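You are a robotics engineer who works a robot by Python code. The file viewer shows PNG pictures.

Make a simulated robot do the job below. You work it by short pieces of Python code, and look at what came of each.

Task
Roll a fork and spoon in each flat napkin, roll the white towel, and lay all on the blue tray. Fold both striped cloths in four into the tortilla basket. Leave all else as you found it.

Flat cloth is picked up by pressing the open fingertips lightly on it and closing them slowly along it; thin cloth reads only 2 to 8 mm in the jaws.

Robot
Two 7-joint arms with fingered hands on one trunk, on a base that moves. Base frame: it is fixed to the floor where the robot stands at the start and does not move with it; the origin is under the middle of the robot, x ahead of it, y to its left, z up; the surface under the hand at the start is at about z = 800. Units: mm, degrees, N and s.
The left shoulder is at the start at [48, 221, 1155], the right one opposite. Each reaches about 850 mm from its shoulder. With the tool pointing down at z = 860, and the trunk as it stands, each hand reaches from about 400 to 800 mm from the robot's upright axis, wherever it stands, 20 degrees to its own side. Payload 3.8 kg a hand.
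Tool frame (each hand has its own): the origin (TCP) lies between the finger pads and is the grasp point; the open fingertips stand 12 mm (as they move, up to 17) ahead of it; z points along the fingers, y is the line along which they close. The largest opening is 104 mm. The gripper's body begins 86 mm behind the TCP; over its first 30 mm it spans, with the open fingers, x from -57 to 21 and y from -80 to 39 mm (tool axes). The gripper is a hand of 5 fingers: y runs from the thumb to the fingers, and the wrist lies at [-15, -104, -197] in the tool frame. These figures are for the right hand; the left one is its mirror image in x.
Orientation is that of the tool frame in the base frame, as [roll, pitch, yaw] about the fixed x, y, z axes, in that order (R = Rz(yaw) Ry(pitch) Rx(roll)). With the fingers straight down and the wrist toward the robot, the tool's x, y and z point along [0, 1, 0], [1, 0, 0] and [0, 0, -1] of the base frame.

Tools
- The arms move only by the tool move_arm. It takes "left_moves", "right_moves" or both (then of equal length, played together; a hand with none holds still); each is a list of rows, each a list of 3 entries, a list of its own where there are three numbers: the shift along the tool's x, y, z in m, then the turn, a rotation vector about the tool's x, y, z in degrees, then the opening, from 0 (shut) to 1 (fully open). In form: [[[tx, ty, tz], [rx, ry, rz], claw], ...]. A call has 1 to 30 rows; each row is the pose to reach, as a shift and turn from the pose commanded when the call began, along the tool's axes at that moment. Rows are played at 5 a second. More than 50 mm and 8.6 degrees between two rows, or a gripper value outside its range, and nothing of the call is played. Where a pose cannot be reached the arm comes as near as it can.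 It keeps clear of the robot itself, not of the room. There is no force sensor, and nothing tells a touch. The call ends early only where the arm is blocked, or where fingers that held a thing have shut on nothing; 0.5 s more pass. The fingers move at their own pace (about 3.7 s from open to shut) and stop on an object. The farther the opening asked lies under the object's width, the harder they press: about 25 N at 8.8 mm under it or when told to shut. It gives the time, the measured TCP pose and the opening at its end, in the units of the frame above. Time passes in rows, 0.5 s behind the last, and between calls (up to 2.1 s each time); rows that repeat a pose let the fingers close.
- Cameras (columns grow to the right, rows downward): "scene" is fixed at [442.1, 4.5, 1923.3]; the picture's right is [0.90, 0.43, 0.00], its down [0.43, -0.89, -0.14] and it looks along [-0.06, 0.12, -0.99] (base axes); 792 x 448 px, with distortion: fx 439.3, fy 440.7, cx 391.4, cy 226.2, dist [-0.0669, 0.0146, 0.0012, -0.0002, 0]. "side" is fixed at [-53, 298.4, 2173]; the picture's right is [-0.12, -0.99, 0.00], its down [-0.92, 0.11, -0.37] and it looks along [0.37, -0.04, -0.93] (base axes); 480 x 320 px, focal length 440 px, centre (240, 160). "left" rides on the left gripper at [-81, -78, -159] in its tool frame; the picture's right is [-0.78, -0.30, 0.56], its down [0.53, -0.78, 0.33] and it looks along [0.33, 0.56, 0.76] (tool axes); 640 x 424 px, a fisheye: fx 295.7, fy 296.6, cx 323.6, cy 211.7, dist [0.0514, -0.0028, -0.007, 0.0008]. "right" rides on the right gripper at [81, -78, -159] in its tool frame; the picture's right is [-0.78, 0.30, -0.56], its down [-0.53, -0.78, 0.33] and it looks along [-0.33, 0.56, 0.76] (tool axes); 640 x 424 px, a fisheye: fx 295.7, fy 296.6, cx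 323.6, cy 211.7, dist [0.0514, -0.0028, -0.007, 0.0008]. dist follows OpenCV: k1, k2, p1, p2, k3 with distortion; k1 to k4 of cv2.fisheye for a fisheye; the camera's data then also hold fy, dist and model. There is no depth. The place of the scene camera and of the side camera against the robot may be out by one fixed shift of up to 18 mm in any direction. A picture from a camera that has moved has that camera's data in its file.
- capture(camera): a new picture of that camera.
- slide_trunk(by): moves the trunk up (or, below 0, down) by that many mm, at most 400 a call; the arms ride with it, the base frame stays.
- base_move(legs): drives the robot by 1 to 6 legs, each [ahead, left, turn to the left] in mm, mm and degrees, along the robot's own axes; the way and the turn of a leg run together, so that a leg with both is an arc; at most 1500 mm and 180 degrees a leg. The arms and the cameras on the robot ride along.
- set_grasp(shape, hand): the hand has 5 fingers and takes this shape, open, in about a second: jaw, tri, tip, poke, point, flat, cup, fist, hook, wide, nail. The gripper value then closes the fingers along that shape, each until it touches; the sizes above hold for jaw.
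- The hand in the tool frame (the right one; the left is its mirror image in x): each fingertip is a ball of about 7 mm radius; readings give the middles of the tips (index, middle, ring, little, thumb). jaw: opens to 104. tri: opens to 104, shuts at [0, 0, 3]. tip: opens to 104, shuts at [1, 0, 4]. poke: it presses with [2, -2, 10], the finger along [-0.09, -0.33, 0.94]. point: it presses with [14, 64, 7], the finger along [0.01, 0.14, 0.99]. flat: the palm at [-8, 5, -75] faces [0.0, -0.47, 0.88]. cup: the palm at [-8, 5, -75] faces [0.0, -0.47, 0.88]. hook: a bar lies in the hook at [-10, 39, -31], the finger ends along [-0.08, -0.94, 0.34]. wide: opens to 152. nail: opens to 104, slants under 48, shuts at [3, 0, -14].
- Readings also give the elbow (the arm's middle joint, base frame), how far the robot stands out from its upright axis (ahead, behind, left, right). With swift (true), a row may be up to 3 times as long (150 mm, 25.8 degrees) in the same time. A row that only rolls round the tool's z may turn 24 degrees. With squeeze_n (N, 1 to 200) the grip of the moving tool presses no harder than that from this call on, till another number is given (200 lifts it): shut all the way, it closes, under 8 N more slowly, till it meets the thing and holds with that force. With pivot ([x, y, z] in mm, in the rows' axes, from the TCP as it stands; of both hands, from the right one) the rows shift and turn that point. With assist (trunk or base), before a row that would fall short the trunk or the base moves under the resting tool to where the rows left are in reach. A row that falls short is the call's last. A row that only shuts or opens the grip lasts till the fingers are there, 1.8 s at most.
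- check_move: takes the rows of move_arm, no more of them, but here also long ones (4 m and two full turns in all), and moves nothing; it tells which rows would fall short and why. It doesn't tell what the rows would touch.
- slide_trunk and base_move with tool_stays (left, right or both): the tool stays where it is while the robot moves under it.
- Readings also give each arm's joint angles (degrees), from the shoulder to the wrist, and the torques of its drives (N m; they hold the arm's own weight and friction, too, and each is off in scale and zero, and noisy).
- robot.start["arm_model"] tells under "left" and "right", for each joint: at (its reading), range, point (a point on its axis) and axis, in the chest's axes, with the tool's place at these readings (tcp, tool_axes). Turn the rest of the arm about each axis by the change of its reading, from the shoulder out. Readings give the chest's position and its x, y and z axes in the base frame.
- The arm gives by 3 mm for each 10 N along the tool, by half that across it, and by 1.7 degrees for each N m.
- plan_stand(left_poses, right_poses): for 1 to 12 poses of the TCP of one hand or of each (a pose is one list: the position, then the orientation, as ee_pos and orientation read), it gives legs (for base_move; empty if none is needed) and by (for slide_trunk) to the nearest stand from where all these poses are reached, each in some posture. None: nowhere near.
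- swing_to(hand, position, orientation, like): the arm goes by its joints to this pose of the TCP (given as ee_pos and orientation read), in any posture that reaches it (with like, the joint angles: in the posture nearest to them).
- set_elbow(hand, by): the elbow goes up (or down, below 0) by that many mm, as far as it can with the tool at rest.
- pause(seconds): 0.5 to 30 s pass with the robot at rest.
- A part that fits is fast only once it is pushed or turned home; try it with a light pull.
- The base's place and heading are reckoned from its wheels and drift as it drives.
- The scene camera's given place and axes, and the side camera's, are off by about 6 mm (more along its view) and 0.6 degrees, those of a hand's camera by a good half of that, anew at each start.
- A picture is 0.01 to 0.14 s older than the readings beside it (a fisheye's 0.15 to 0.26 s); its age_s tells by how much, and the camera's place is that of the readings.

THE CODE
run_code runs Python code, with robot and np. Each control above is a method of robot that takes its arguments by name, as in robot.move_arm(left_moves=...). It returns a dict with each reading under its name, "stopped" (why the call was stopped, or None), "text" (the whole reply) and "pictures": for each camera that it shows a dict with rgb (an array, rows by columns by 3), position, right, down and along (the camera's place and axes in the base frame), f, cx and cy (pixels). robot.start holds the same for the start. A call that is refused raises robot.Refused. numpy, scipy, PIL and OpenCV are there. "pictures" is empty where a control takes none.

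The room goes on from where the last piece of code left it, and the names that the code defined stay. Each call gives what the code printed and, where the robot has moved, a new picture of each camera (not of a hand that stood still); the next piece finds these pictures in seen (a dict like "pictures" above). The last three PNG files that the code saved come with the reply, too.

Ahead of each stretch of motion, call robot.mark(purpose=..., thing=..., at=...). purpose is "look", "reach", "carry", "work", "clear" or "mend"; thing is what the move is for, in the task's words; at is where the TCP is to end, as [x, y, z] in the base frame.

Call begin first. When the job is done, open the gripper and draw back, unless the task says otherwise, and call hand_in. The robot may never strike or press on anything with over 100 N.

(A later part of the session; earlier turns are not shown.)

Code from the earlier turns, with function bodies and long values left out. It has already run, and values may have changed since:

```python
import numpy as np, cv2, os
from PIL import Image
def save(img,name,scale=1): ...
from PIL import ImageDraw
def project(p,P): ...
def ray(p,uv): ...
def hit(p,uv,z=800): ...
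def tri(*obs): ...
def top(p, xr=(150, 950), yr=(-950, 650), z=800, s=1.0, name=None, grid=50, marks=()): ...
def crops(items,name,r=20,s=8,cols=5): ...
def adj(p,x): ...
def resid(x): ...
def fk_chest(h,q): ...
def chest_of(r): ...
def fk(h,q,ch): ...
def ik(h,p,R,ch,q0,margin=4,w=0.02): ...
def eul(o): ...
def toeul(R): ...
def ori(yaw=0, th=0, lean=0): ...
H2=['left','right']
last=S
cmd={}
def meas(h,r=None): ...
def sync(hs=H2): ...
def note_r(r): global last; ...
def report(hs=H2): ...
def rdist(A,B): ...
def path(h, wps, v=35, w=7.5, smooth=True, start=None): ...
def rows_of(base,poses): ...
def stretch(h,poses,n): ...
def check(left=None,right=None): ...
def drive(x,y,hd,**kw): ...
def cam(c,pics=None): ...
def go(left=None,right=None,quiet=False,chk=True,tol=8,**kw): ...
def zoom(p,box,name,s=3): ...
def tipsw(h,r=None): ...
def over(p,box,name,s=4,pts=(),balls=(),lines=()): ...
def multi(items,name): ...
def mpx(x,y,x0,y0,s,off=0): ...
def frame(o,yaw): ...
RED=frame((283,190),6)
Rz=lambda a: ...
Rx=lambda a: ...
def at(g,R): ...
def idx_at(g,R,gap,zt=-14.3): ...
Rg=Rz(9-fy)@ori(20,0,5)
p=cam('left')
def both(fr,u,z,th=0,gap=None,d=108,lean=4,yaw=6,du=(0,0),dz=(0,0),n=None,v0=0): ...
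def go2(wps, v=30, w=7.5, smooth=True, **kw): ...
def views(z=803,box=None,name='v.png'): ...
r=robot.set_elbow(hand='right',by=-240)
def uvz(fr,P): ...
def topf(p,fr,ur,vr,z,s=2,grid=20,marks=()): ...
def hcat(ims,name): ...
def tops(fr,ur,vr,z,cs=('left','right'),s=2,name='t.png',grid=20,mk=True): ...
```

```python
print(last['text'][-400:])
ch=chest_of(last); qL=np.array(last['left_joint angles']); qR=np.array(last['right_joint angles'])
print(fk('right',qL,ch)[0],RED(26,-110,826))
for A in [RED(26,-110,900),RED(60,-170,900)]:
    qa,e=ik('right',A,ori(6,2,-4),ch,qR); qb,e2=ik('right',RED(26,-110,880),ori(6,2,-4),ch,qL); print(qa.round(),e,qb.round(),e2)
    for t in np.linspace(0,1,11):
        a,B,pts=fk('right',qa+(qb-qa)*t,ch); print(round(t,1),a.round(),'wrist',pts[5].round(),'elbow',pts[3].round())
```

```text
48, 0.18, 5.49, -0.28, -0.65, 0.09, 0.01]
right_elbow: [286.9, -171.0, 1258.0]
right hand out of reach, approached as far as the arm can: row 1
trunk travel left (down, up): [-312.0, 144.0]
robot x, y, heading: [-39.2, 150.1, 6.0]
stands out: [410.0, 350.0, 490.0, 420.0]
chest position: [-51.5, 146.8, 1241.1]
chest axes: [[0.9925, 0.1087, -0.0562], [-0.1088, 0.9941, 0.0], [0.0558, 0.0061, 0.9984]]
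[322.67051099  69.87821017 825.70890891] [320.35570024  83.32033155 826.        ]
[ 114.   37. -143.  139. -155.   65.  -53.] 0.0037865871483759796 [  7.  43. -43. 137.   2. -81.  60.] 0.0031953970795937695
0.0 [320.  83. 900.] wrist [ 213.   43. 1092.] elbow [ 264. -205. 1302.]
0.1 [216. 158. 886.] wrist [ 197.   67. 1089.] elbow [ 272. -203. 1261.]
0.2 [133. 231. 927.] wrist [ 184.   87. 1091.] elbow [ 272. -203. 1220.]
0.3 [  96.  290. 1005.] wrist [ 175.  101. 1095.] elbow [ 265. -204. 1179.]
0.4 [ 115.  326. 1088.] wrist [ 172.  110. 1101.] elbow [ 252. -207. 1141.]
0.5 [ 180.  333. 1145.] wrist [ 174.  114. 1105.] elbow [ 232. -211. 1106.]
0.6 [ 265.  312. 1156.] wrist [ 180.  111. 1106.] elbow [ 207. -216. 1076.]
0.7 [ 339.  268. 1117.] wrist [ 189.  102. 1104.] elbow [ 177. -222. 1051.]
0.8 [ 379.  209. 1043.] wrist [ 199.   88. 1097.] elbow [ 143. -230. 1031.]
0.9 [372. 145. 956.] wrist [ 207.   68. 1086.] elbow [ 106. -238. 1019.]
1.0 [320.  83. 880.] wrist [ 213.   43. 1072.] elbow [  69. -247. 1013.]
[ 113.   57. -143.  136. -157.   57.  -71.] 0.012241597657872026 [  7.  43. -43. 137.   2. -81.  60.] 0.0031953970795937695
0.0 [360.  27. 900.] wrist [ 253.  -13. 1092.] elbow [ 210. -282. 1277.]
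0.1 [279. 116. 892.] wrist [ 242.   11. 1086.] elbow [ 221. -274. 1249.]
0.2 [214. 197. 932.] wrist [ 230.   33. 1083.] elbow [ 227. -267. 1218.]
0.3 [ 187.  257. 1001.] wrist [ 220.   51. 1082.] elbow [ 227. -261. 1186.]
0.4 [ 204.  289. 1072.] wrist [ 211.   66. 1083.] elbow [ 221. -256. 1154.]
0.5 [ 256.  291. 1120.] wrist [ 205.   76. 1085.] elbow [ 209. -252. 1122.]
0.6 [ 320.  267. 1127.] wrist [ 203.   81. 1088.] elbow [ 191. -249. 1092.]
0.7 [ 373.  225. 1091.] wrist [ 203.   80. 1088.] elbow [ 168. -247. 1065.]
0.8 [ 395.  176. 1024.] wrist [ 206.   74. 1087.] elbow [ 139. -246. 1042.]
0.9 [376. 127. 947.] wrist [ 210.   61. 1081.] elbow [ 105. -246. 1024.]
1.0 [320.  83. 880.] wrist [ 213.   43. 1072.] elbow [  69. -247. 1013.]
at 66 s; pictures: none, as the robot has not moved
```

```python
A=np.array([440,-150,960.]); B=np.array([400,-110,950.])
qa,e=ik('right',A,ori(6,2,-4),ch,qR); qb,e2=ik('right',B,ori(6,2,-4),ch,qL); print(qa.round(),e,qb.round(),e2)
for t in np.linspace(0,1,11):
    a,Bm,pts=fk('right',qa+(qb-qa)*t,ch); print(round(t,1),a.round(),'wrist',pts[5].round(),'elbow',pts[3].round())
robot.mark(purpose='mend',thing='right arm posture',at=B.tolist())
sync(['right'])
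go(right=path('right',[(RED(45,-125,880),None,30),(A,ori(6,2,-4),30)],v=42))
try:
    r=robot.swing_to(hand='right',position=B.tolist(),orientation=toeul(ori(6,2,-4)).tolist(),like=qb.round(1).tolist()); note_r(r); sync(['right']); report(['right'])
except robot.Refused as ex: print('refused',ex)
```

```text
[ 114.   93. -126.  122. -122.   44. -136.] 0.04252204923639556 [-15.  53.  12. 132.  42. -70.  30.] 0.024512891200639982
0.0 [ 440. -150.  960.] wrist [ 332. -190. 1152.] elbow [  59. -358. 1226.]
0.1 [440. -49. 999.] wrist [ 338. -165. 1161.] elbow [  78. -355. 1233.]
0.2 [ 439.   35. 1060.] wrist [ 341. -137. 1165.] elbow [  98. -349. 1230.]
0.3 [ 447.   85. 1131.] wrist [ 342. -109. 1166.] elbow [ 115. -343. 1219.]
0.4 [ 470.   94. 1190.] wrist [ 339.  -86. 1166.] elbow [ 127. -336. 1200.]
0.5 [ 503.   69. 1217.] wrist [ 335.  -70. 1166.] elbow [ 132. -329. 1175.]
0.6 [ 533.   22. 1201.] wrist [ 330.  -64. 1165.] elbow [ 127. -323. 1147.]
0.7 [ 544.  -28. 1145.] wrist [ 324.  -69. 1163.] elbow [ 112. -317. 1120.]
0.8 [ 523.  -68. 1071.] wrist [ 318.  -86. 1158.] elbow [  88. -313. 1095.]
0.9 [ 472.  -95. 1000.] wrist [ 308. -114. 1150.] elbow [  54. -310. 1077.]
1.0 [ 400. -110.  950.] wrist [ 292. -150. 1142.] elbow [  13. -307. 1067.]
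Traceback (most recent call last):
  File "code36", line 8, in <module>
    go(right=path('right',[(RED(45,-125,880),None,30),(A,ori(6,2,-4),30)],v=42))
    ~~^^^^^^^^^^^^^^^^^^^^^^^^^^^^^^^^^^^^^^^^^^^^^^^^^^^^^^^^^^^^^^^^^^^^^^^^^^
  File "code11", line 10, in go
    r=_go(left,right,quiet=quiet,**kw)
  File "code7", line 56, in go
    for a,b in zip(K,K[1:]): assert np.linalg.norm(a[0]-b[0])<49.9 and rdist(a[1],b[1])<8.55,('step',h,np.linalg.norm(a[0]-b[0]),rdist(a[1],b[1]))
                                    ^^^^^^^^^^^^^^^^^^^^^^^^^^^^^^^^^^^^^^^^^^^^^^^^^^^^^^^^
AssertionError: ('step', 'right', np.float64(50.87878894289533), np.float64(0.0871529185629934))
at 66 s; pictures: scene, side
```

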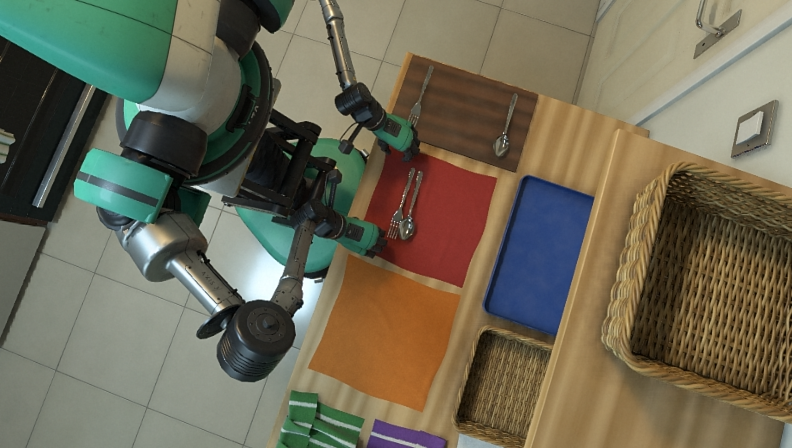

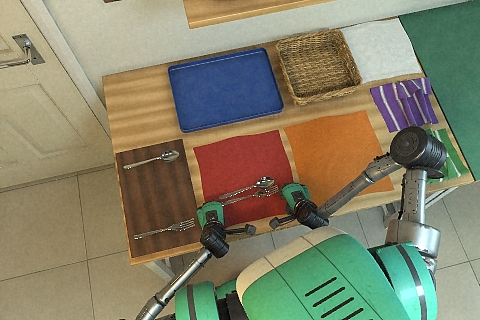

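```python
go(right=path('right',[(RED(45,-125,880),None,30),(A,ori(6,2,-4),30)],v=36))
try:
    r=robot.swing_to(hand='right',position=B.tolist(),orientation=toeul(ori(6,2,-4)).tolist(),like=qb.round(1).tolist()); note_r(r); sync(['right']); report(['right'])
except robot.Refused as ex: print('refused',ex)
```

```text
right t 68.2 pos [ 439.9 -151.5  960. ] err [-0.1 -1.5  0. ] rot err [ 0.1 -0.4  0.3] gap 31.5 
   q [105.5, 93.1, -117.7, 122.1, -122.2, 42.8, -136.4] elb [56.9, -358.1, 1228.2] 
   tq [4.17, -3.77, 9.64, -0.75, -0.51, -0.68, 0.02] 
   tips [[5.9, 21.4, 4.5], [-11.2, 21.9, 3.3], [-27.3, 22.8, 0.3], [-43.6, 24.9, -12.6], [-1.1, -23.1, 3.0]]
right t 72.7 pos [ 399.7 -109.3  949.9] err [0. 0. 0.] rot err [0. 0. 0.] gap 31.5 
   q [-14.6, 52.1, 11.7, 132.2, 41.4, -70.2, 29.2] elb [12.0, -304.1, 1065.0] 
   tq [2.82, 11.35, 7.23, 1.72, -0.47, 0.33, -0.03] 
   tips [[5.9, 21.4, 4.5], [-11.2, 21.9, 3.3], [-27.3, 22.8, 0.3], [-42.4, 25.3, -12.4], [-1.1, -23.1, 3.0]]
at 73 s; pictures: scene, right, side
```

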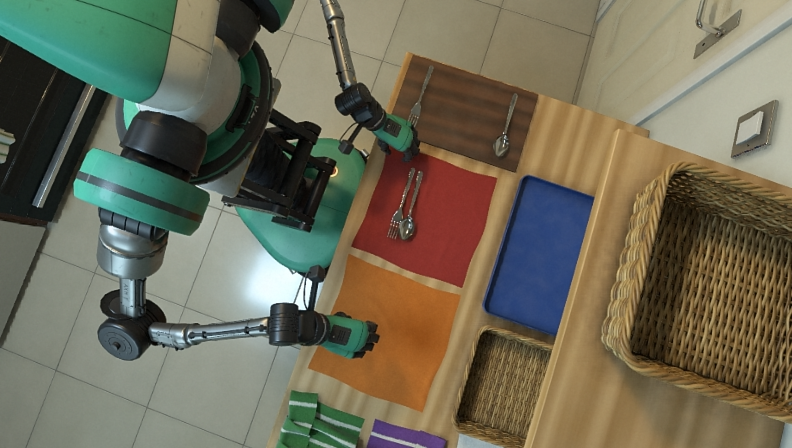

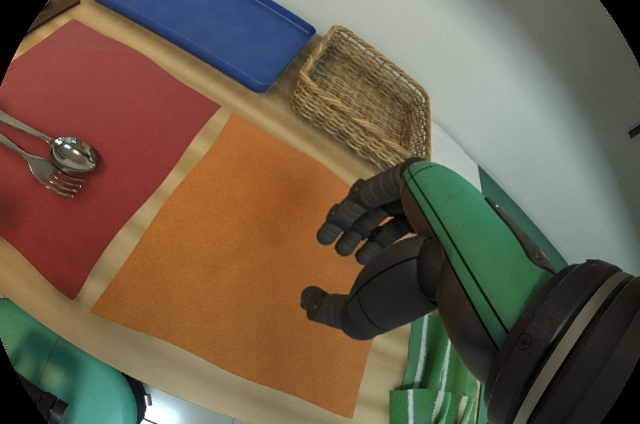

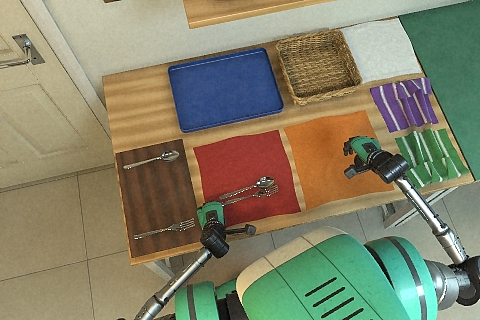

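```python
robot.mark(purpose='reach',thing='red napkin',at=RED(24,-106,813).round().tolist())
go(right=path('right',[(RED(26,-112,850),ori(6,2,-4),30),(RED(24,-106,826),None,30,2)],v=35))
go2([both(RED,24,814,2,30,d=106,n=3)])
```

```text
Traceback (most recent call last):
  File "code38", line 3, in <module>
    go(right=path('right',[(RED(26,-112,850),ori(6,2,-4),30),(RED(24,-106,826),None,30,2)],v=35))
    ~~^^^^^^^^^^^^^^^^^^^^^^^^^^^^^^^^^^^^^^^^^^^^^^^^^^^^^^^^^^^^^^^^^^^^^^^^^^^^^^^^^^^^^^^^^^^
  File "code11", line 10, in go
    r=_go(left,right,quiet=quiet,**kw)
  File "code7", line 56, in go
    for a,b in zip(K,K[1:]): assert np.linalg.norm(a[0]-b[0])<49.9 and rdist(a[1],b[1])<8.55,('step',h,np.linalg.norm(a[0]-b[0]),rdist(a[1],b[1]))
                                    ^^^^^^^^^^^^^^^^^^^^^^^^^^^^^^^^^^^^^^^^^^^^^^^^^^^^^^^^
AssertionError: ('step', 'right', np.float64(50.07212554316182), np.float64(0.02432713861325507))
at 73 s; pictures: scene, side
```

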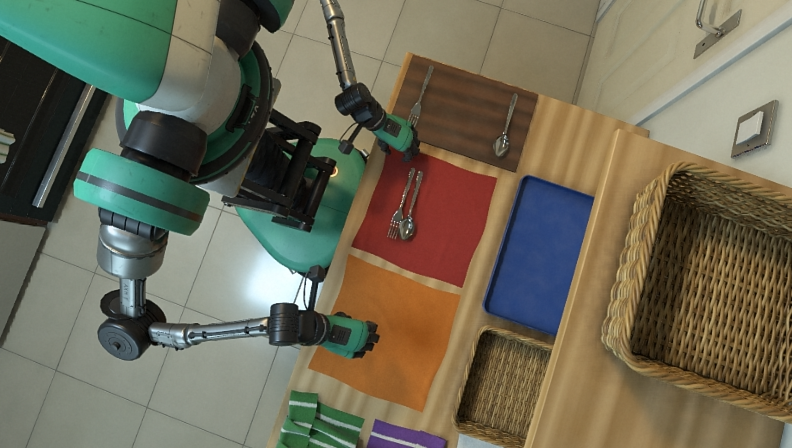

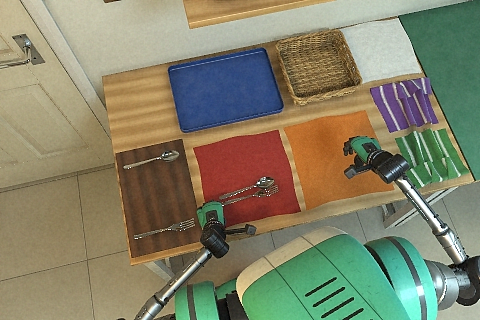

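```python
_go1=go
def go(left=None,right=None,**kw):
    D={h:p for h,p in zip(H2,[left,right]) if p}; n=max(map(len,D.values()))
    while True:
        E={h:stretch(h,p,n) for h,p in D.items()}
        ok=all(np.linalg.norm(a[0]-b[0])<48 and rdist(a[1],b[1])<8.4 for h,p in E.items() for a,b in zip([cmd[h]]+p,p))
        if ok: break
        n+=1
    return _go1(E.get('left'),E.get('right'),**kw)
go2([[(RED(25,108,826),ori(6,2,4),30,None),(RED(26,-112,850),ori(6,2,-4),30,None)],both(RED,24,814,2,30,d=106,n=4)],v=35)
```

```text
left t 75.5 pos [295.7 297.9 813.4] err [-0.1 -0.  -0.6] rot err [ 0.1 -0.1  0.1] gap 29.6 
   q [3.1, 44.3, -46.3, 128.4, -3.5, -69.4, 63.5] elb [-36.8, 561.2, 1016.0] 
   tq [5.68, 3.79, 3.48, 5.69, -0.69, 0.38, 0.04] 
   tips [[-5.3, 22.1, 3.4], [11.0, 22.2, 4.1], [27.4, 23.7, 0.1], [42.9, 25.0, -12.6], [-0.2, -23.0, 3.1]]
right t 75.5 pos [317.7  86.9 813.6] err [-0.2 -0.2 -0.4] rot err [0.2 0.1 0.2] gap 31.5 
   q [-8.4, 30.5, -34.6, 127.9, -8.1, -69.4, 49.0] elb [-2.0, -205.0, 980.1] 
   tq [1.55, 1.42, 2.37, 4.47, -0.67, 0.19, 0.03] 
   tips [[5.9, 21.4, 4.5], [-11.2, 21.9, 3.3], [-27.3, 22.8, 0.3], [-42.4, 25.3, -12.4], [-1.1, -23.1, 3.0]]
at 76 s; pictures: scene, right, left, side
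```

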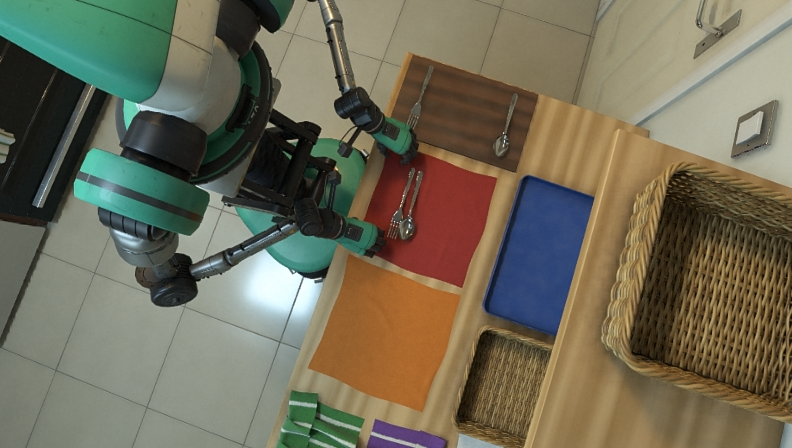

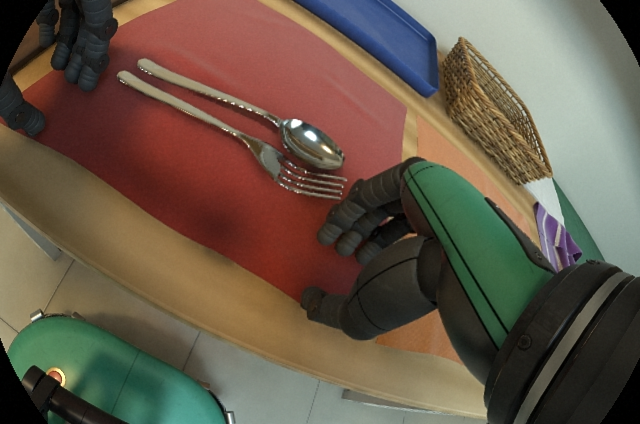

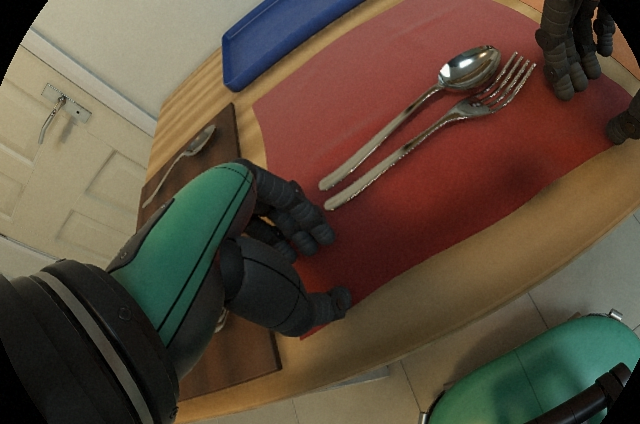

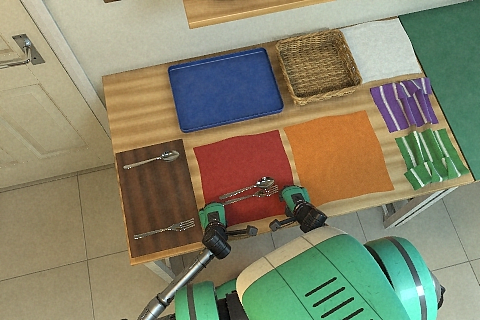

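```python
go2([both(RED,24,811,2,30,d=106,n=1)])
```

```text
left t 76.1 pos [295.6 298.4 810.9] err [-0.2  0.5 -0.1] rot err [ 0.1 -0.1  0.1] gap 30.0 
   q [3.0, 44.2, -46.4, 128.0, -3.7, -69.0, 63.6] elb [-37.2, 559.9, 1016.1] 
   tq [5.92, 3.29, 3.48, 5.25, -0.49, 0.3, -0.03] 
   tips [[-5.3, 22.1, 3.4], [11.0, 22.2, 4.1], [27.4, 23.7, 0.1], [42.9, 25.0, -12.6], [-0.2, -23.0, 3.1]]
right t 76.1 pos [317.6  87.1 812.8] err [-0.3  0.   1.8] rot err [0.2 0.1 0.3] gap 31.5 
   q [-8.5, 30.5, -34.6, 127.7, -8.1, -69.2, 49.0] elb [-2.0, -205.0, 980.1] 
   tq [1.56, 1.69, 1.76, 3.39, -0.42, 0.0, -0.05] 
   tips [[5.9, 21.4, 4.5], [-11.2, 21.9, 3.3], [-27.3, 22.8, 0.3], [-42.4, 25.3, -12.4], [-1.1, -23.1, 3.0]]
at 76 s; pictures: scene, side
```

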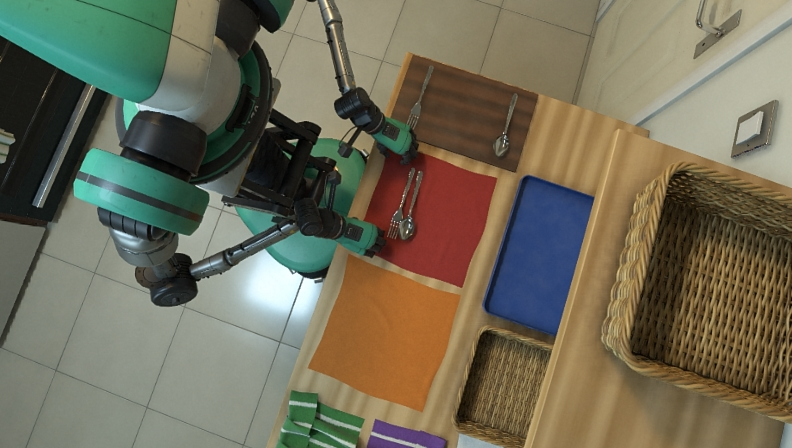

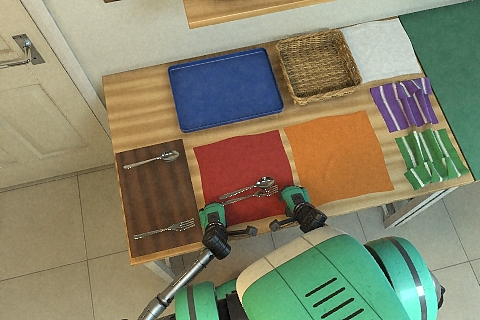

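```python
ZC={'left':811.0,'right':813.0}
dzz=(-1,1)
robot.mark(purpose='reach',thing='red napkin',at=RED(38,106,809).round().tolist())
go2([both(RED,24,809,2,30,d=106,n=1,dz=dzz),both(RED,38,809,2,0,d=106,n=8,dz=dzz),both(RED,38,809,2,0,d=106,n=2,dz=dzz)],smooth=False,squeeze_n=20)
pl,pr=views()
```

```text
left t 78.7 pos [309.7 299.4 808.6] err [-0.   0.   0.6] rot err [ 0.1 -0.2  0.1] gap 4.2 
   q [4.8, 42.9, -46.0, 125.6, -2.2, -68.4, 62.3] elb [-29.0, 556.0, 1012.1] 
   tq [5.45, 3.84, 3.26, 5.02, -0.46, 0.11, -0.03] 
   tips [[-6.0, 9.1, 4.0], [11.2, 4.6, 2.6], [27.2, 3.7, 0.1], [42.2, 6.8, -12.6], [-0.9, -1.7, -0.4]]
right t 78.7 pos [331.4  88.3 810.9] err [-0.5 -0.3  0.9] rot err [0.2 0.  0.3] gap 8.4 
   q [-6.2, 29.5, -34.3, 125.4, -6.8, -69.0, 48.0] elb [7.0, -199.0, 977.0] 
   tq [1.75, 2.52, 2.48, 3.73, -0.51, 0.07, -0.02] 
   tips [[6.5, 11.3, 3.1], [-10.1, 8.2, 2.2], [-26.4, 6.7, 0.4], [-41.3, 8.1, -12.1], [2.2, -3.4, -0.1]]
at 79 s; pictures: scene, right, left, side, v.png
```

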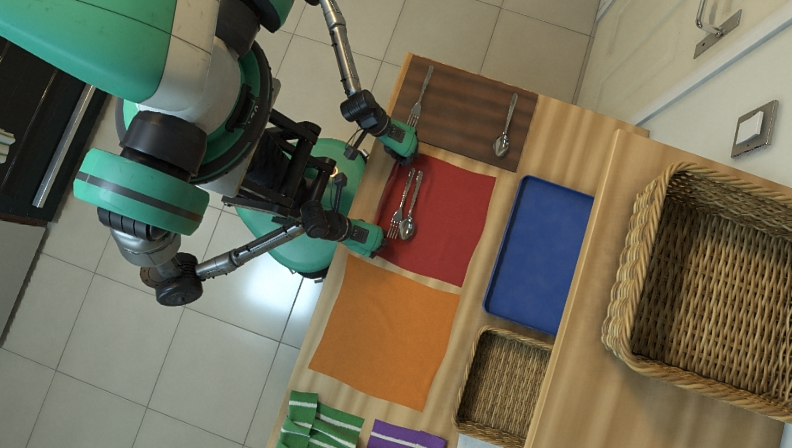

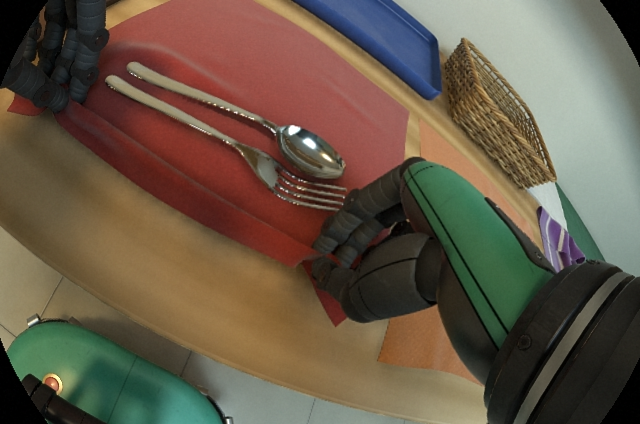

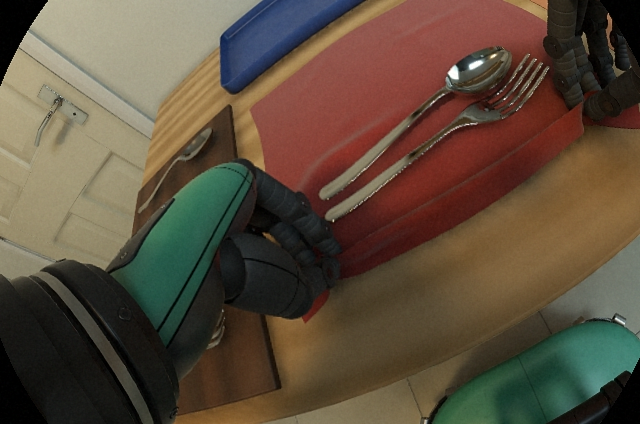

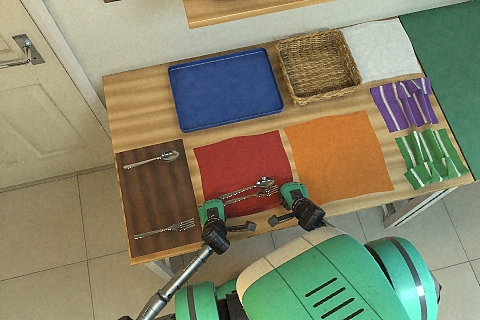

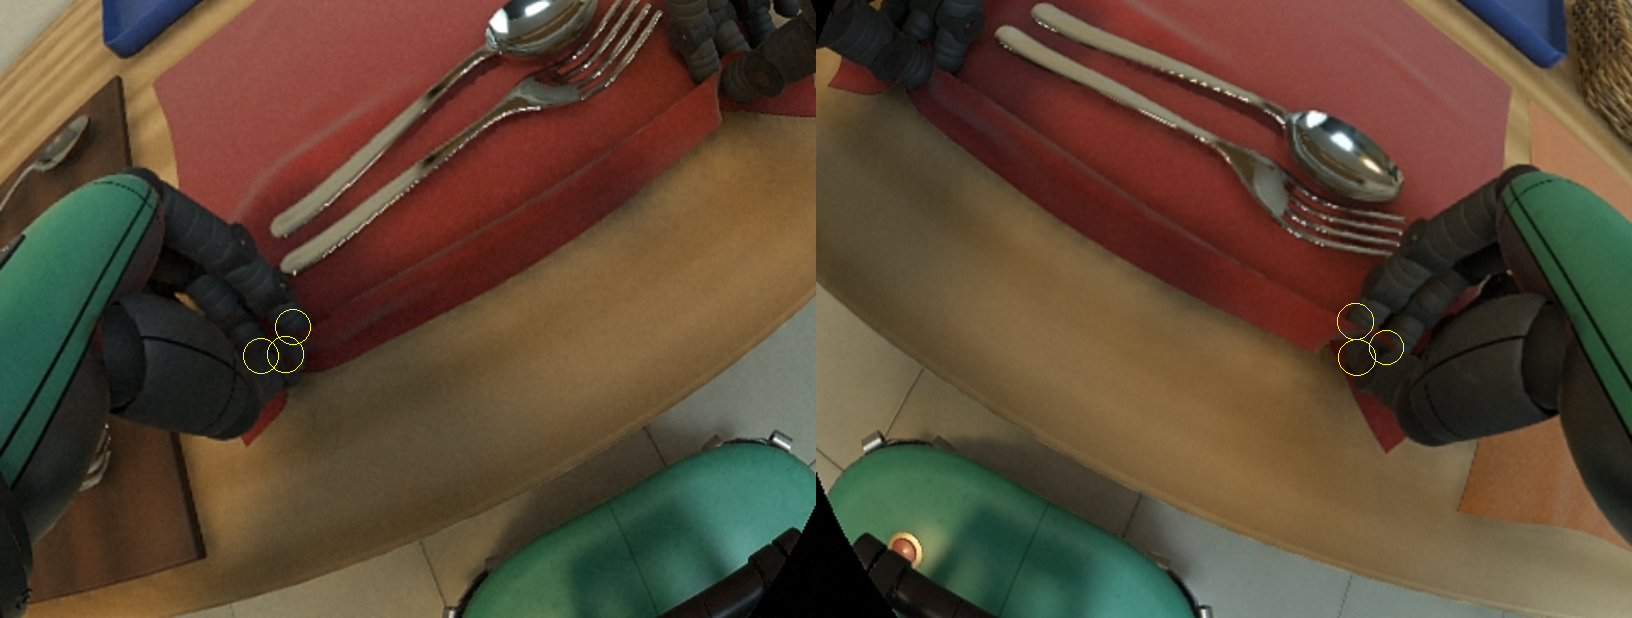

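```python
robot.mark(purpose='work',thing='red napkin',at=RED(128,106,830).round().tolist())
go2([both(RED,44,832,0,0,d=107,n=3),both(RED,70,846,-9,0,d=107,n=2),both(RED,100,846,-20,0,d=107,n=3),both(RED,128,832,-30,0,d=107,n=3)])
pl,pr=views()
```

```text
left t 81.6 pos [398.6 310.1 831.9] err [-0.5  0.3 -0.1] rot err [-0.  -0.2 -0.1] gap 1.9 
   q [34.4, 24.5, -40.0, 91.1, 36.2, -92.8, 38.8] elb [113.0, 491.0, 1015.9] 
   tq [13.11, 1.75, 4.78, 5.14, -0.24, 0.13, -0.02] 
   tips [[-7.5, 8.3, 4.3], [11.2, 4.6, 2.6], [27.7, 2.2, 0.0], [42.1, 4.4, -12.1], [-1.7, -2.3, 0.2]]
right t 81.6 pos [421.2  97.  832.1] err [-0.3  0.   0.1] rot err [ 0.1 -0.2 -0. ] gap 3.8 
   q [28.1, 14.0, -28.8, 90.8, 23.6, -98.1, 31.6] elb [161.8, -109.0, 989.0] 
   tq [8.54, 0.12, 3.34, 3.77, -0.36, -0.06, 0.01] 
   tips [[7.4, 9.6, 3.6], [-11.9, 6.2, 2.5], [-27.2, 3.9, 0.2], [-43.3, 6.5, -11.6], [2.5, -2.5, 1.1]]
at 82 s; pictures: scene, right, left, side, v.png
```

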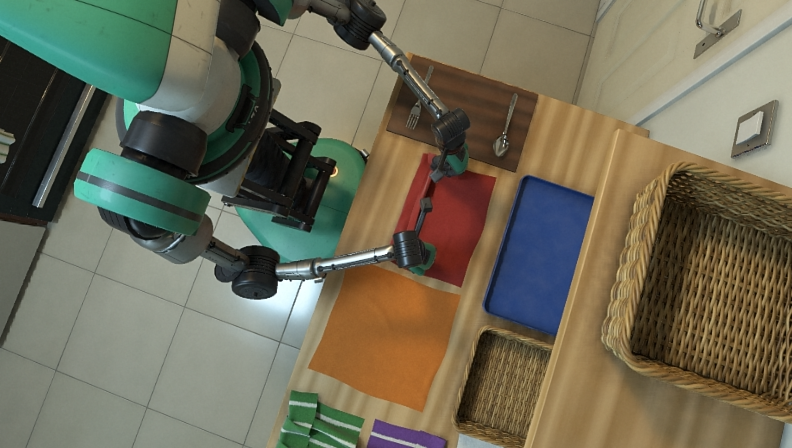

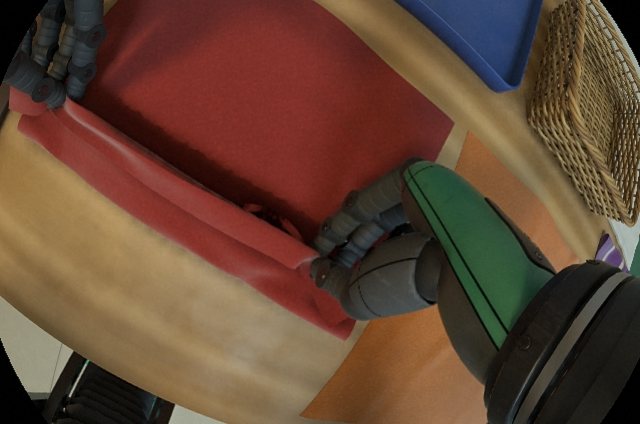

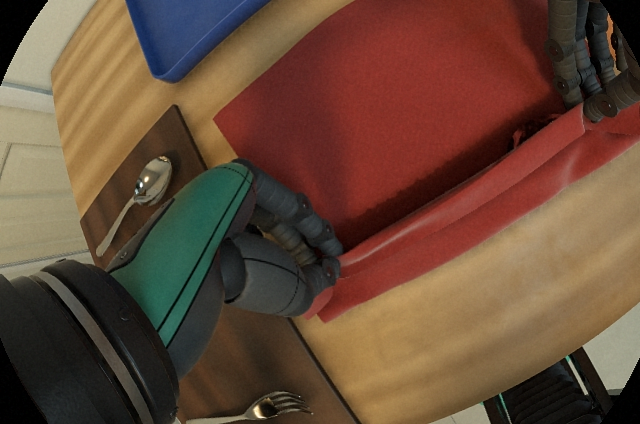

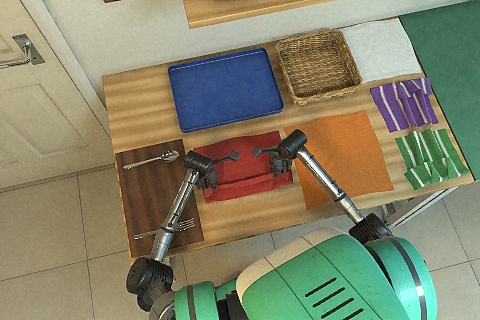

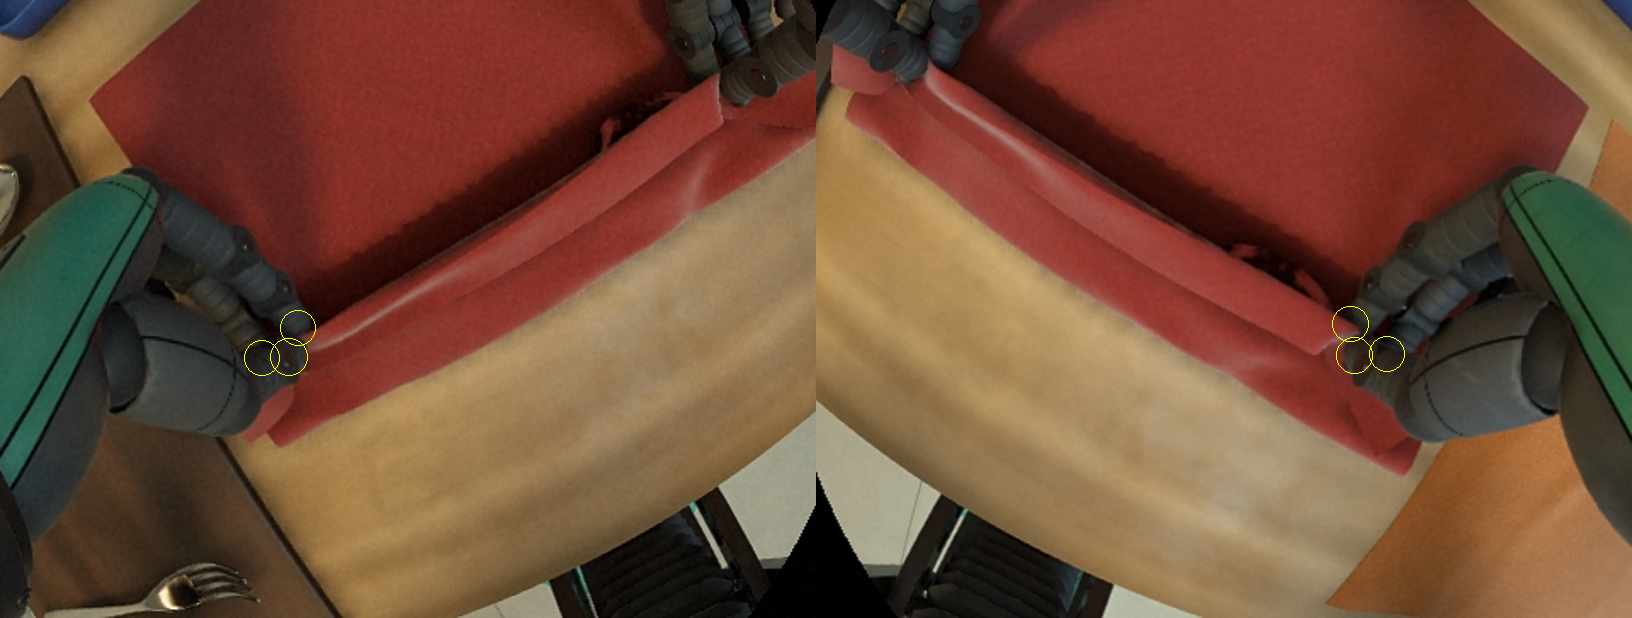

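```python
tops(RED,(40,320),(-190,190),812,cs=('left','right'),s=2)
tops(RED,(40,320),(-190,190),808,cs=('scene','side'),s=2,name='t2.png')
```

```text
at 82 s; pictures: t.png, t2.png
```

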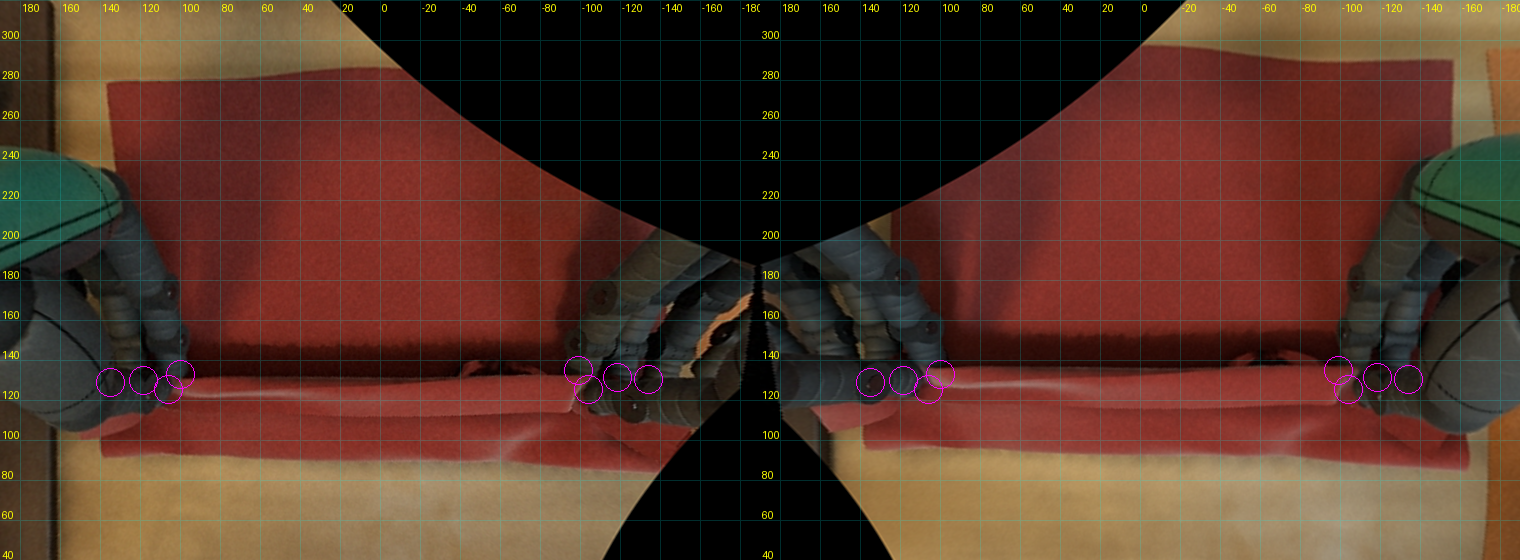

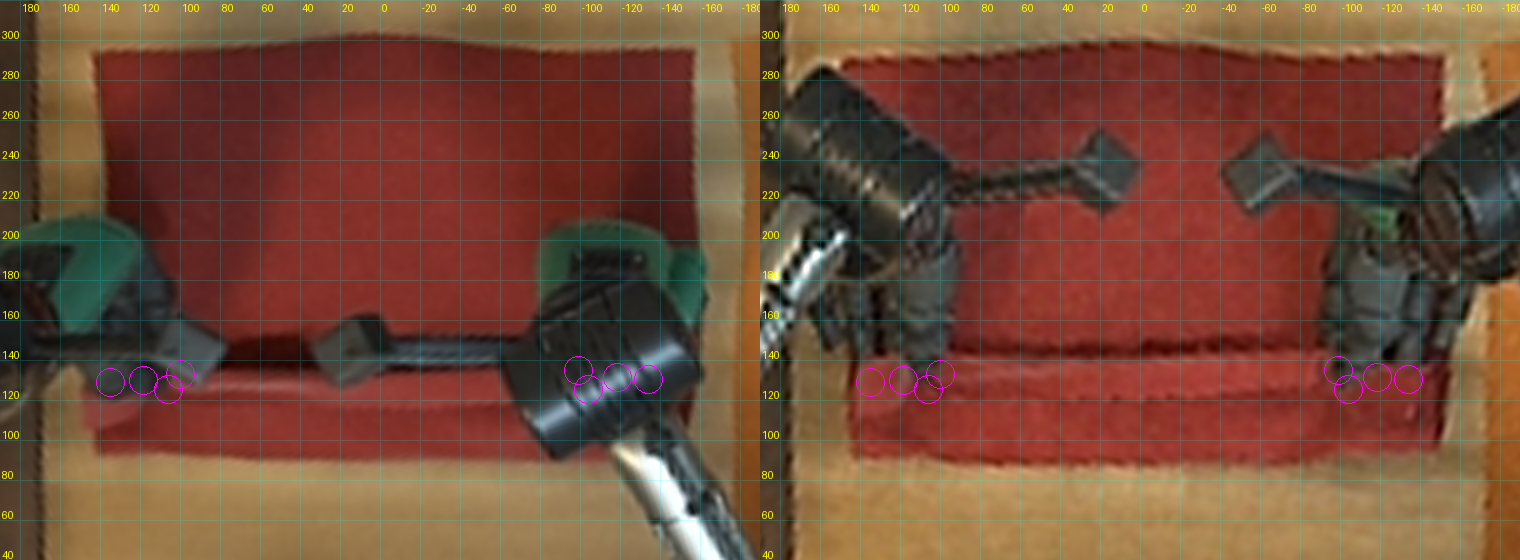

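```python
robot.mark(purpose='work',thing='red napkin',at=RED(137,107,826).round().tolist())
go2([both(RED,137,825,-36,0,d=107,n=2),both(RED,141,829,-36,26,d=107,n=5),both(RED,165,850,-30,30,d=107,n=3),both(RED,150,875,-10,34,d=108,n=3)])
pl,pr=views()
tops(RED,(40,320),(-190,190),810,cs=('left','right'),s=2,mk=False)
```

```text
left t 85.8 pos [421.1 313.1 874.4] err [ 0.2  0.  -0.6] rot err [ 0.2  0.1 -0. ] gap 33.8 
   q [30.5, 31.5, -40.7, 107.3, 25.9, -83.9, 45.4] elb [87.0, 521.0, 1018.8] 
   tq [12.8, 1.46, 5.34, 4.51, -0.29, 0.28, -0.08] 
   tips [[-6.2, 23.4, 4.8], [10.9, 24.5, 3.7], [27.0, 24.6, 0.4], [43.4, 27.0, -12.0], [0.8, -24.3, 3.0]]
right t 85.8 pos [443.6  97.7 874.7] err [ 0.1 -0.6 -0.3] rot err [ 0.2 -0.1  0.1] gap 32.7 
   q [24.1, 22.2, -32.2, 107.2, 17.6, -87.5, 38.2] elb [144.0, -150.0, 989.9] 
   tq [8.29, -0.19, 4.81, 3.4, -0.35, 0.07, -0.03] 
   tips [[6.3, 24.7, 4.4], [-10.4, 24.4, 3.4], [-27.0, 23.9, 0.3], [-43.2, 26.2, -12.2], [0.1, -25.1, 2.9]]
at 86 s; pictures: scene, right, left, side, v.png, t.png
```

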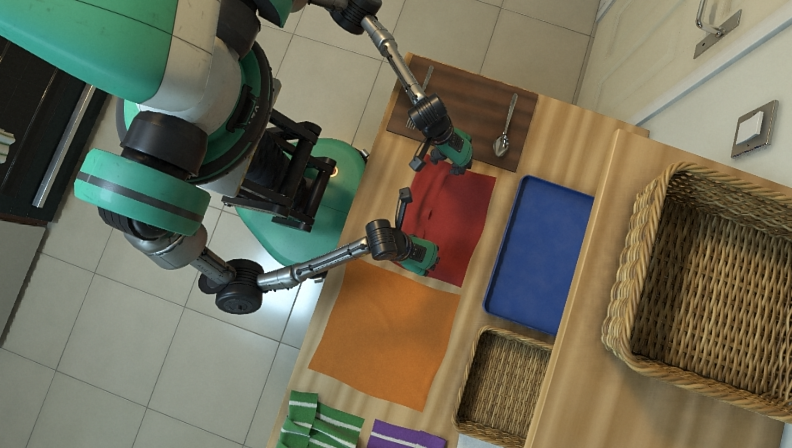

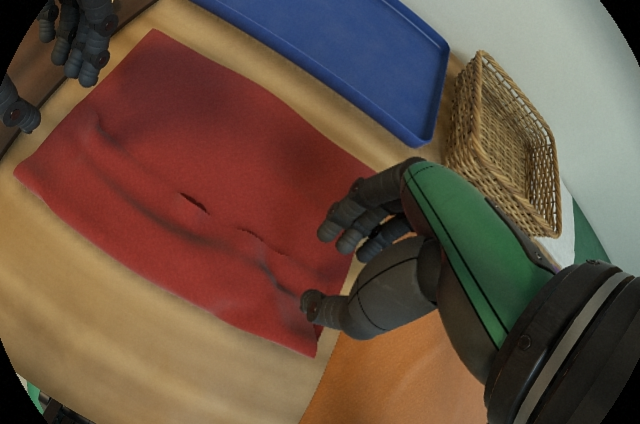

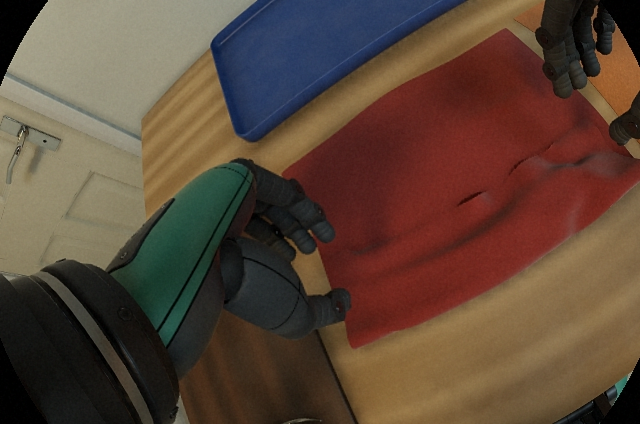

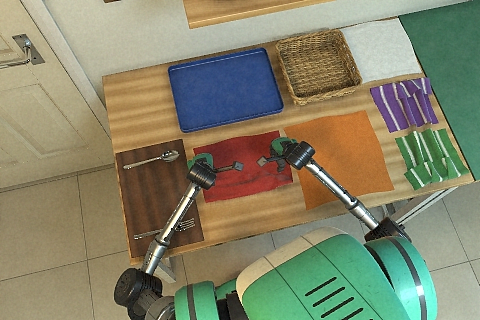

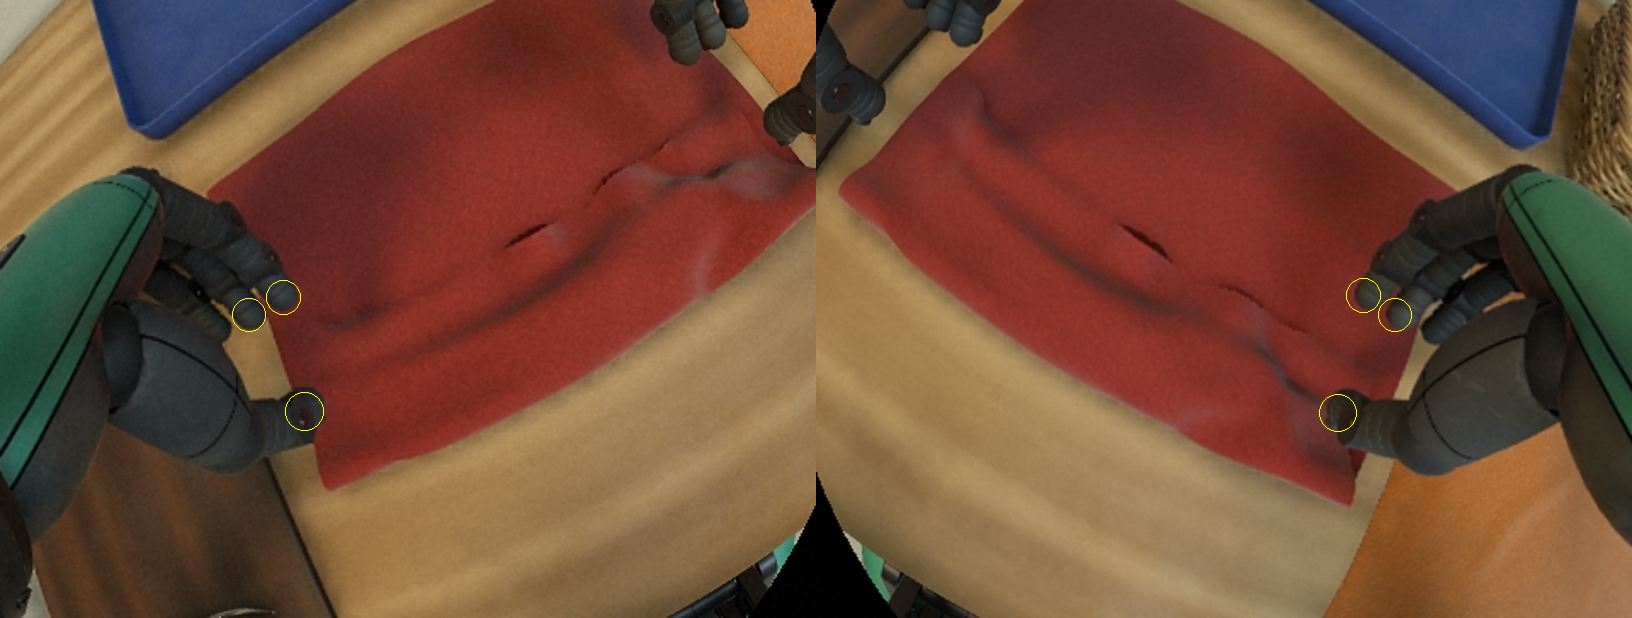

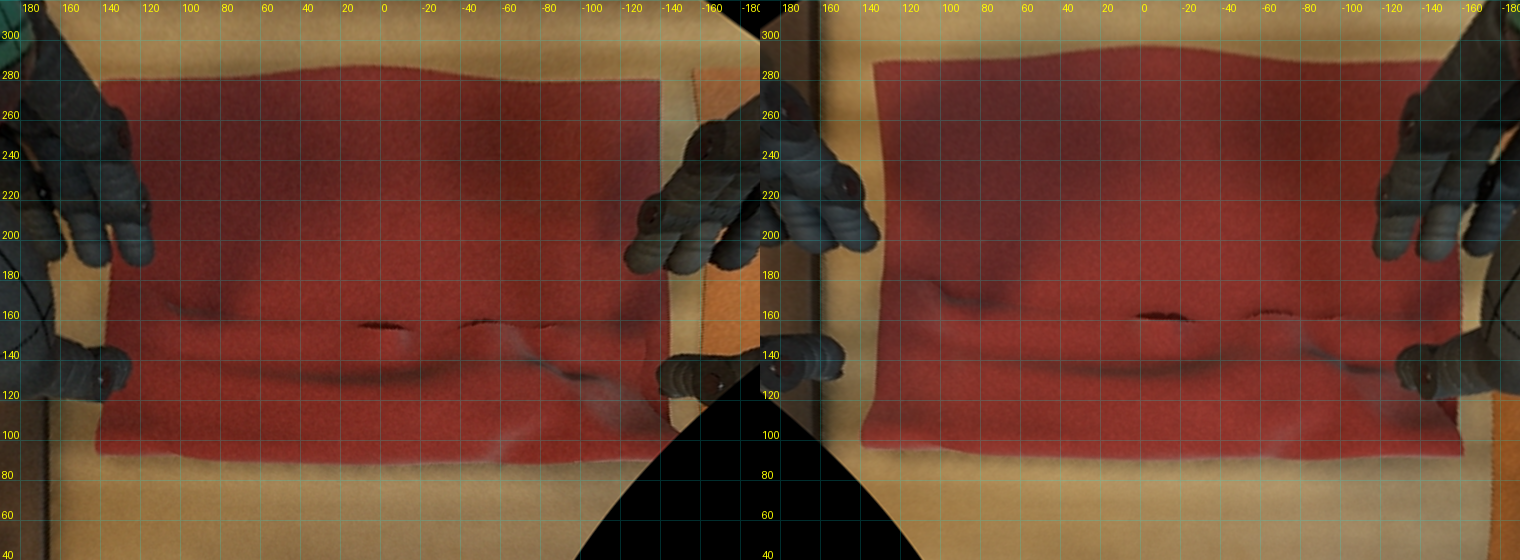

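```python
robot.mark(purpose='reach',thing='red napkin',at=RED(110,-3,812).round().tolist())
go2([[(RED(115,5,858),ori(6,2,3),45,5),(RED(130,-235,880),ori(20,0,-4),34,None)],
     [(RED(110,-3,813),ori(6,3,3),45,4),(RED(125,-245,875),ori(25,0,-4),34,None)]])
pl,pr=views()
```

```text
left t 88.0 pos [393.  198.8 811.7] err [ 0.3  0.3 -1.3] rot err [0.1 0.  0.2] gap 44.1 
   q [24.0, 21.4, -57.4, 105.7, -4.4, -75.6, 62.4] elb [69.2, 466.0, 982.0] 
   tq [9.77, -1.37, 3.82, 5.42, -0.73, 0.38, 0.02] 
   tips [[-6.4, 29.3, 4.1], [10.5, 29.6, 4.3], [28.0, 29.9, 0.2], [43.0, 31.9, -12.4], [-1.0, -29.5, 3.0]]
right t 88.0 pos [433.2 -41.1 874.5] err [ 0.3 -0.5 -0.5] rot err [ 0.1 -0.3 -0. ] gap 32.7 
   q [3.7, 47.2, -12.2, 116.1, 44.6, -62.1, 10.2] elb [65.1, -274.2, 1035.9] 
   tq [5.0, 9.4, 7.57, 2.9, -0.31, 0.27, 0.05] 
   tips [[6.3, 24.7, 4.4], [-10.4, 24.4, 3.4], [-27.0, 23.9, 0.3], [-43.2, 26.2, -12.2], [0.1, -25.1, 2.9]]
at 88 s; pictures: scene, right, left, side, v.png
```

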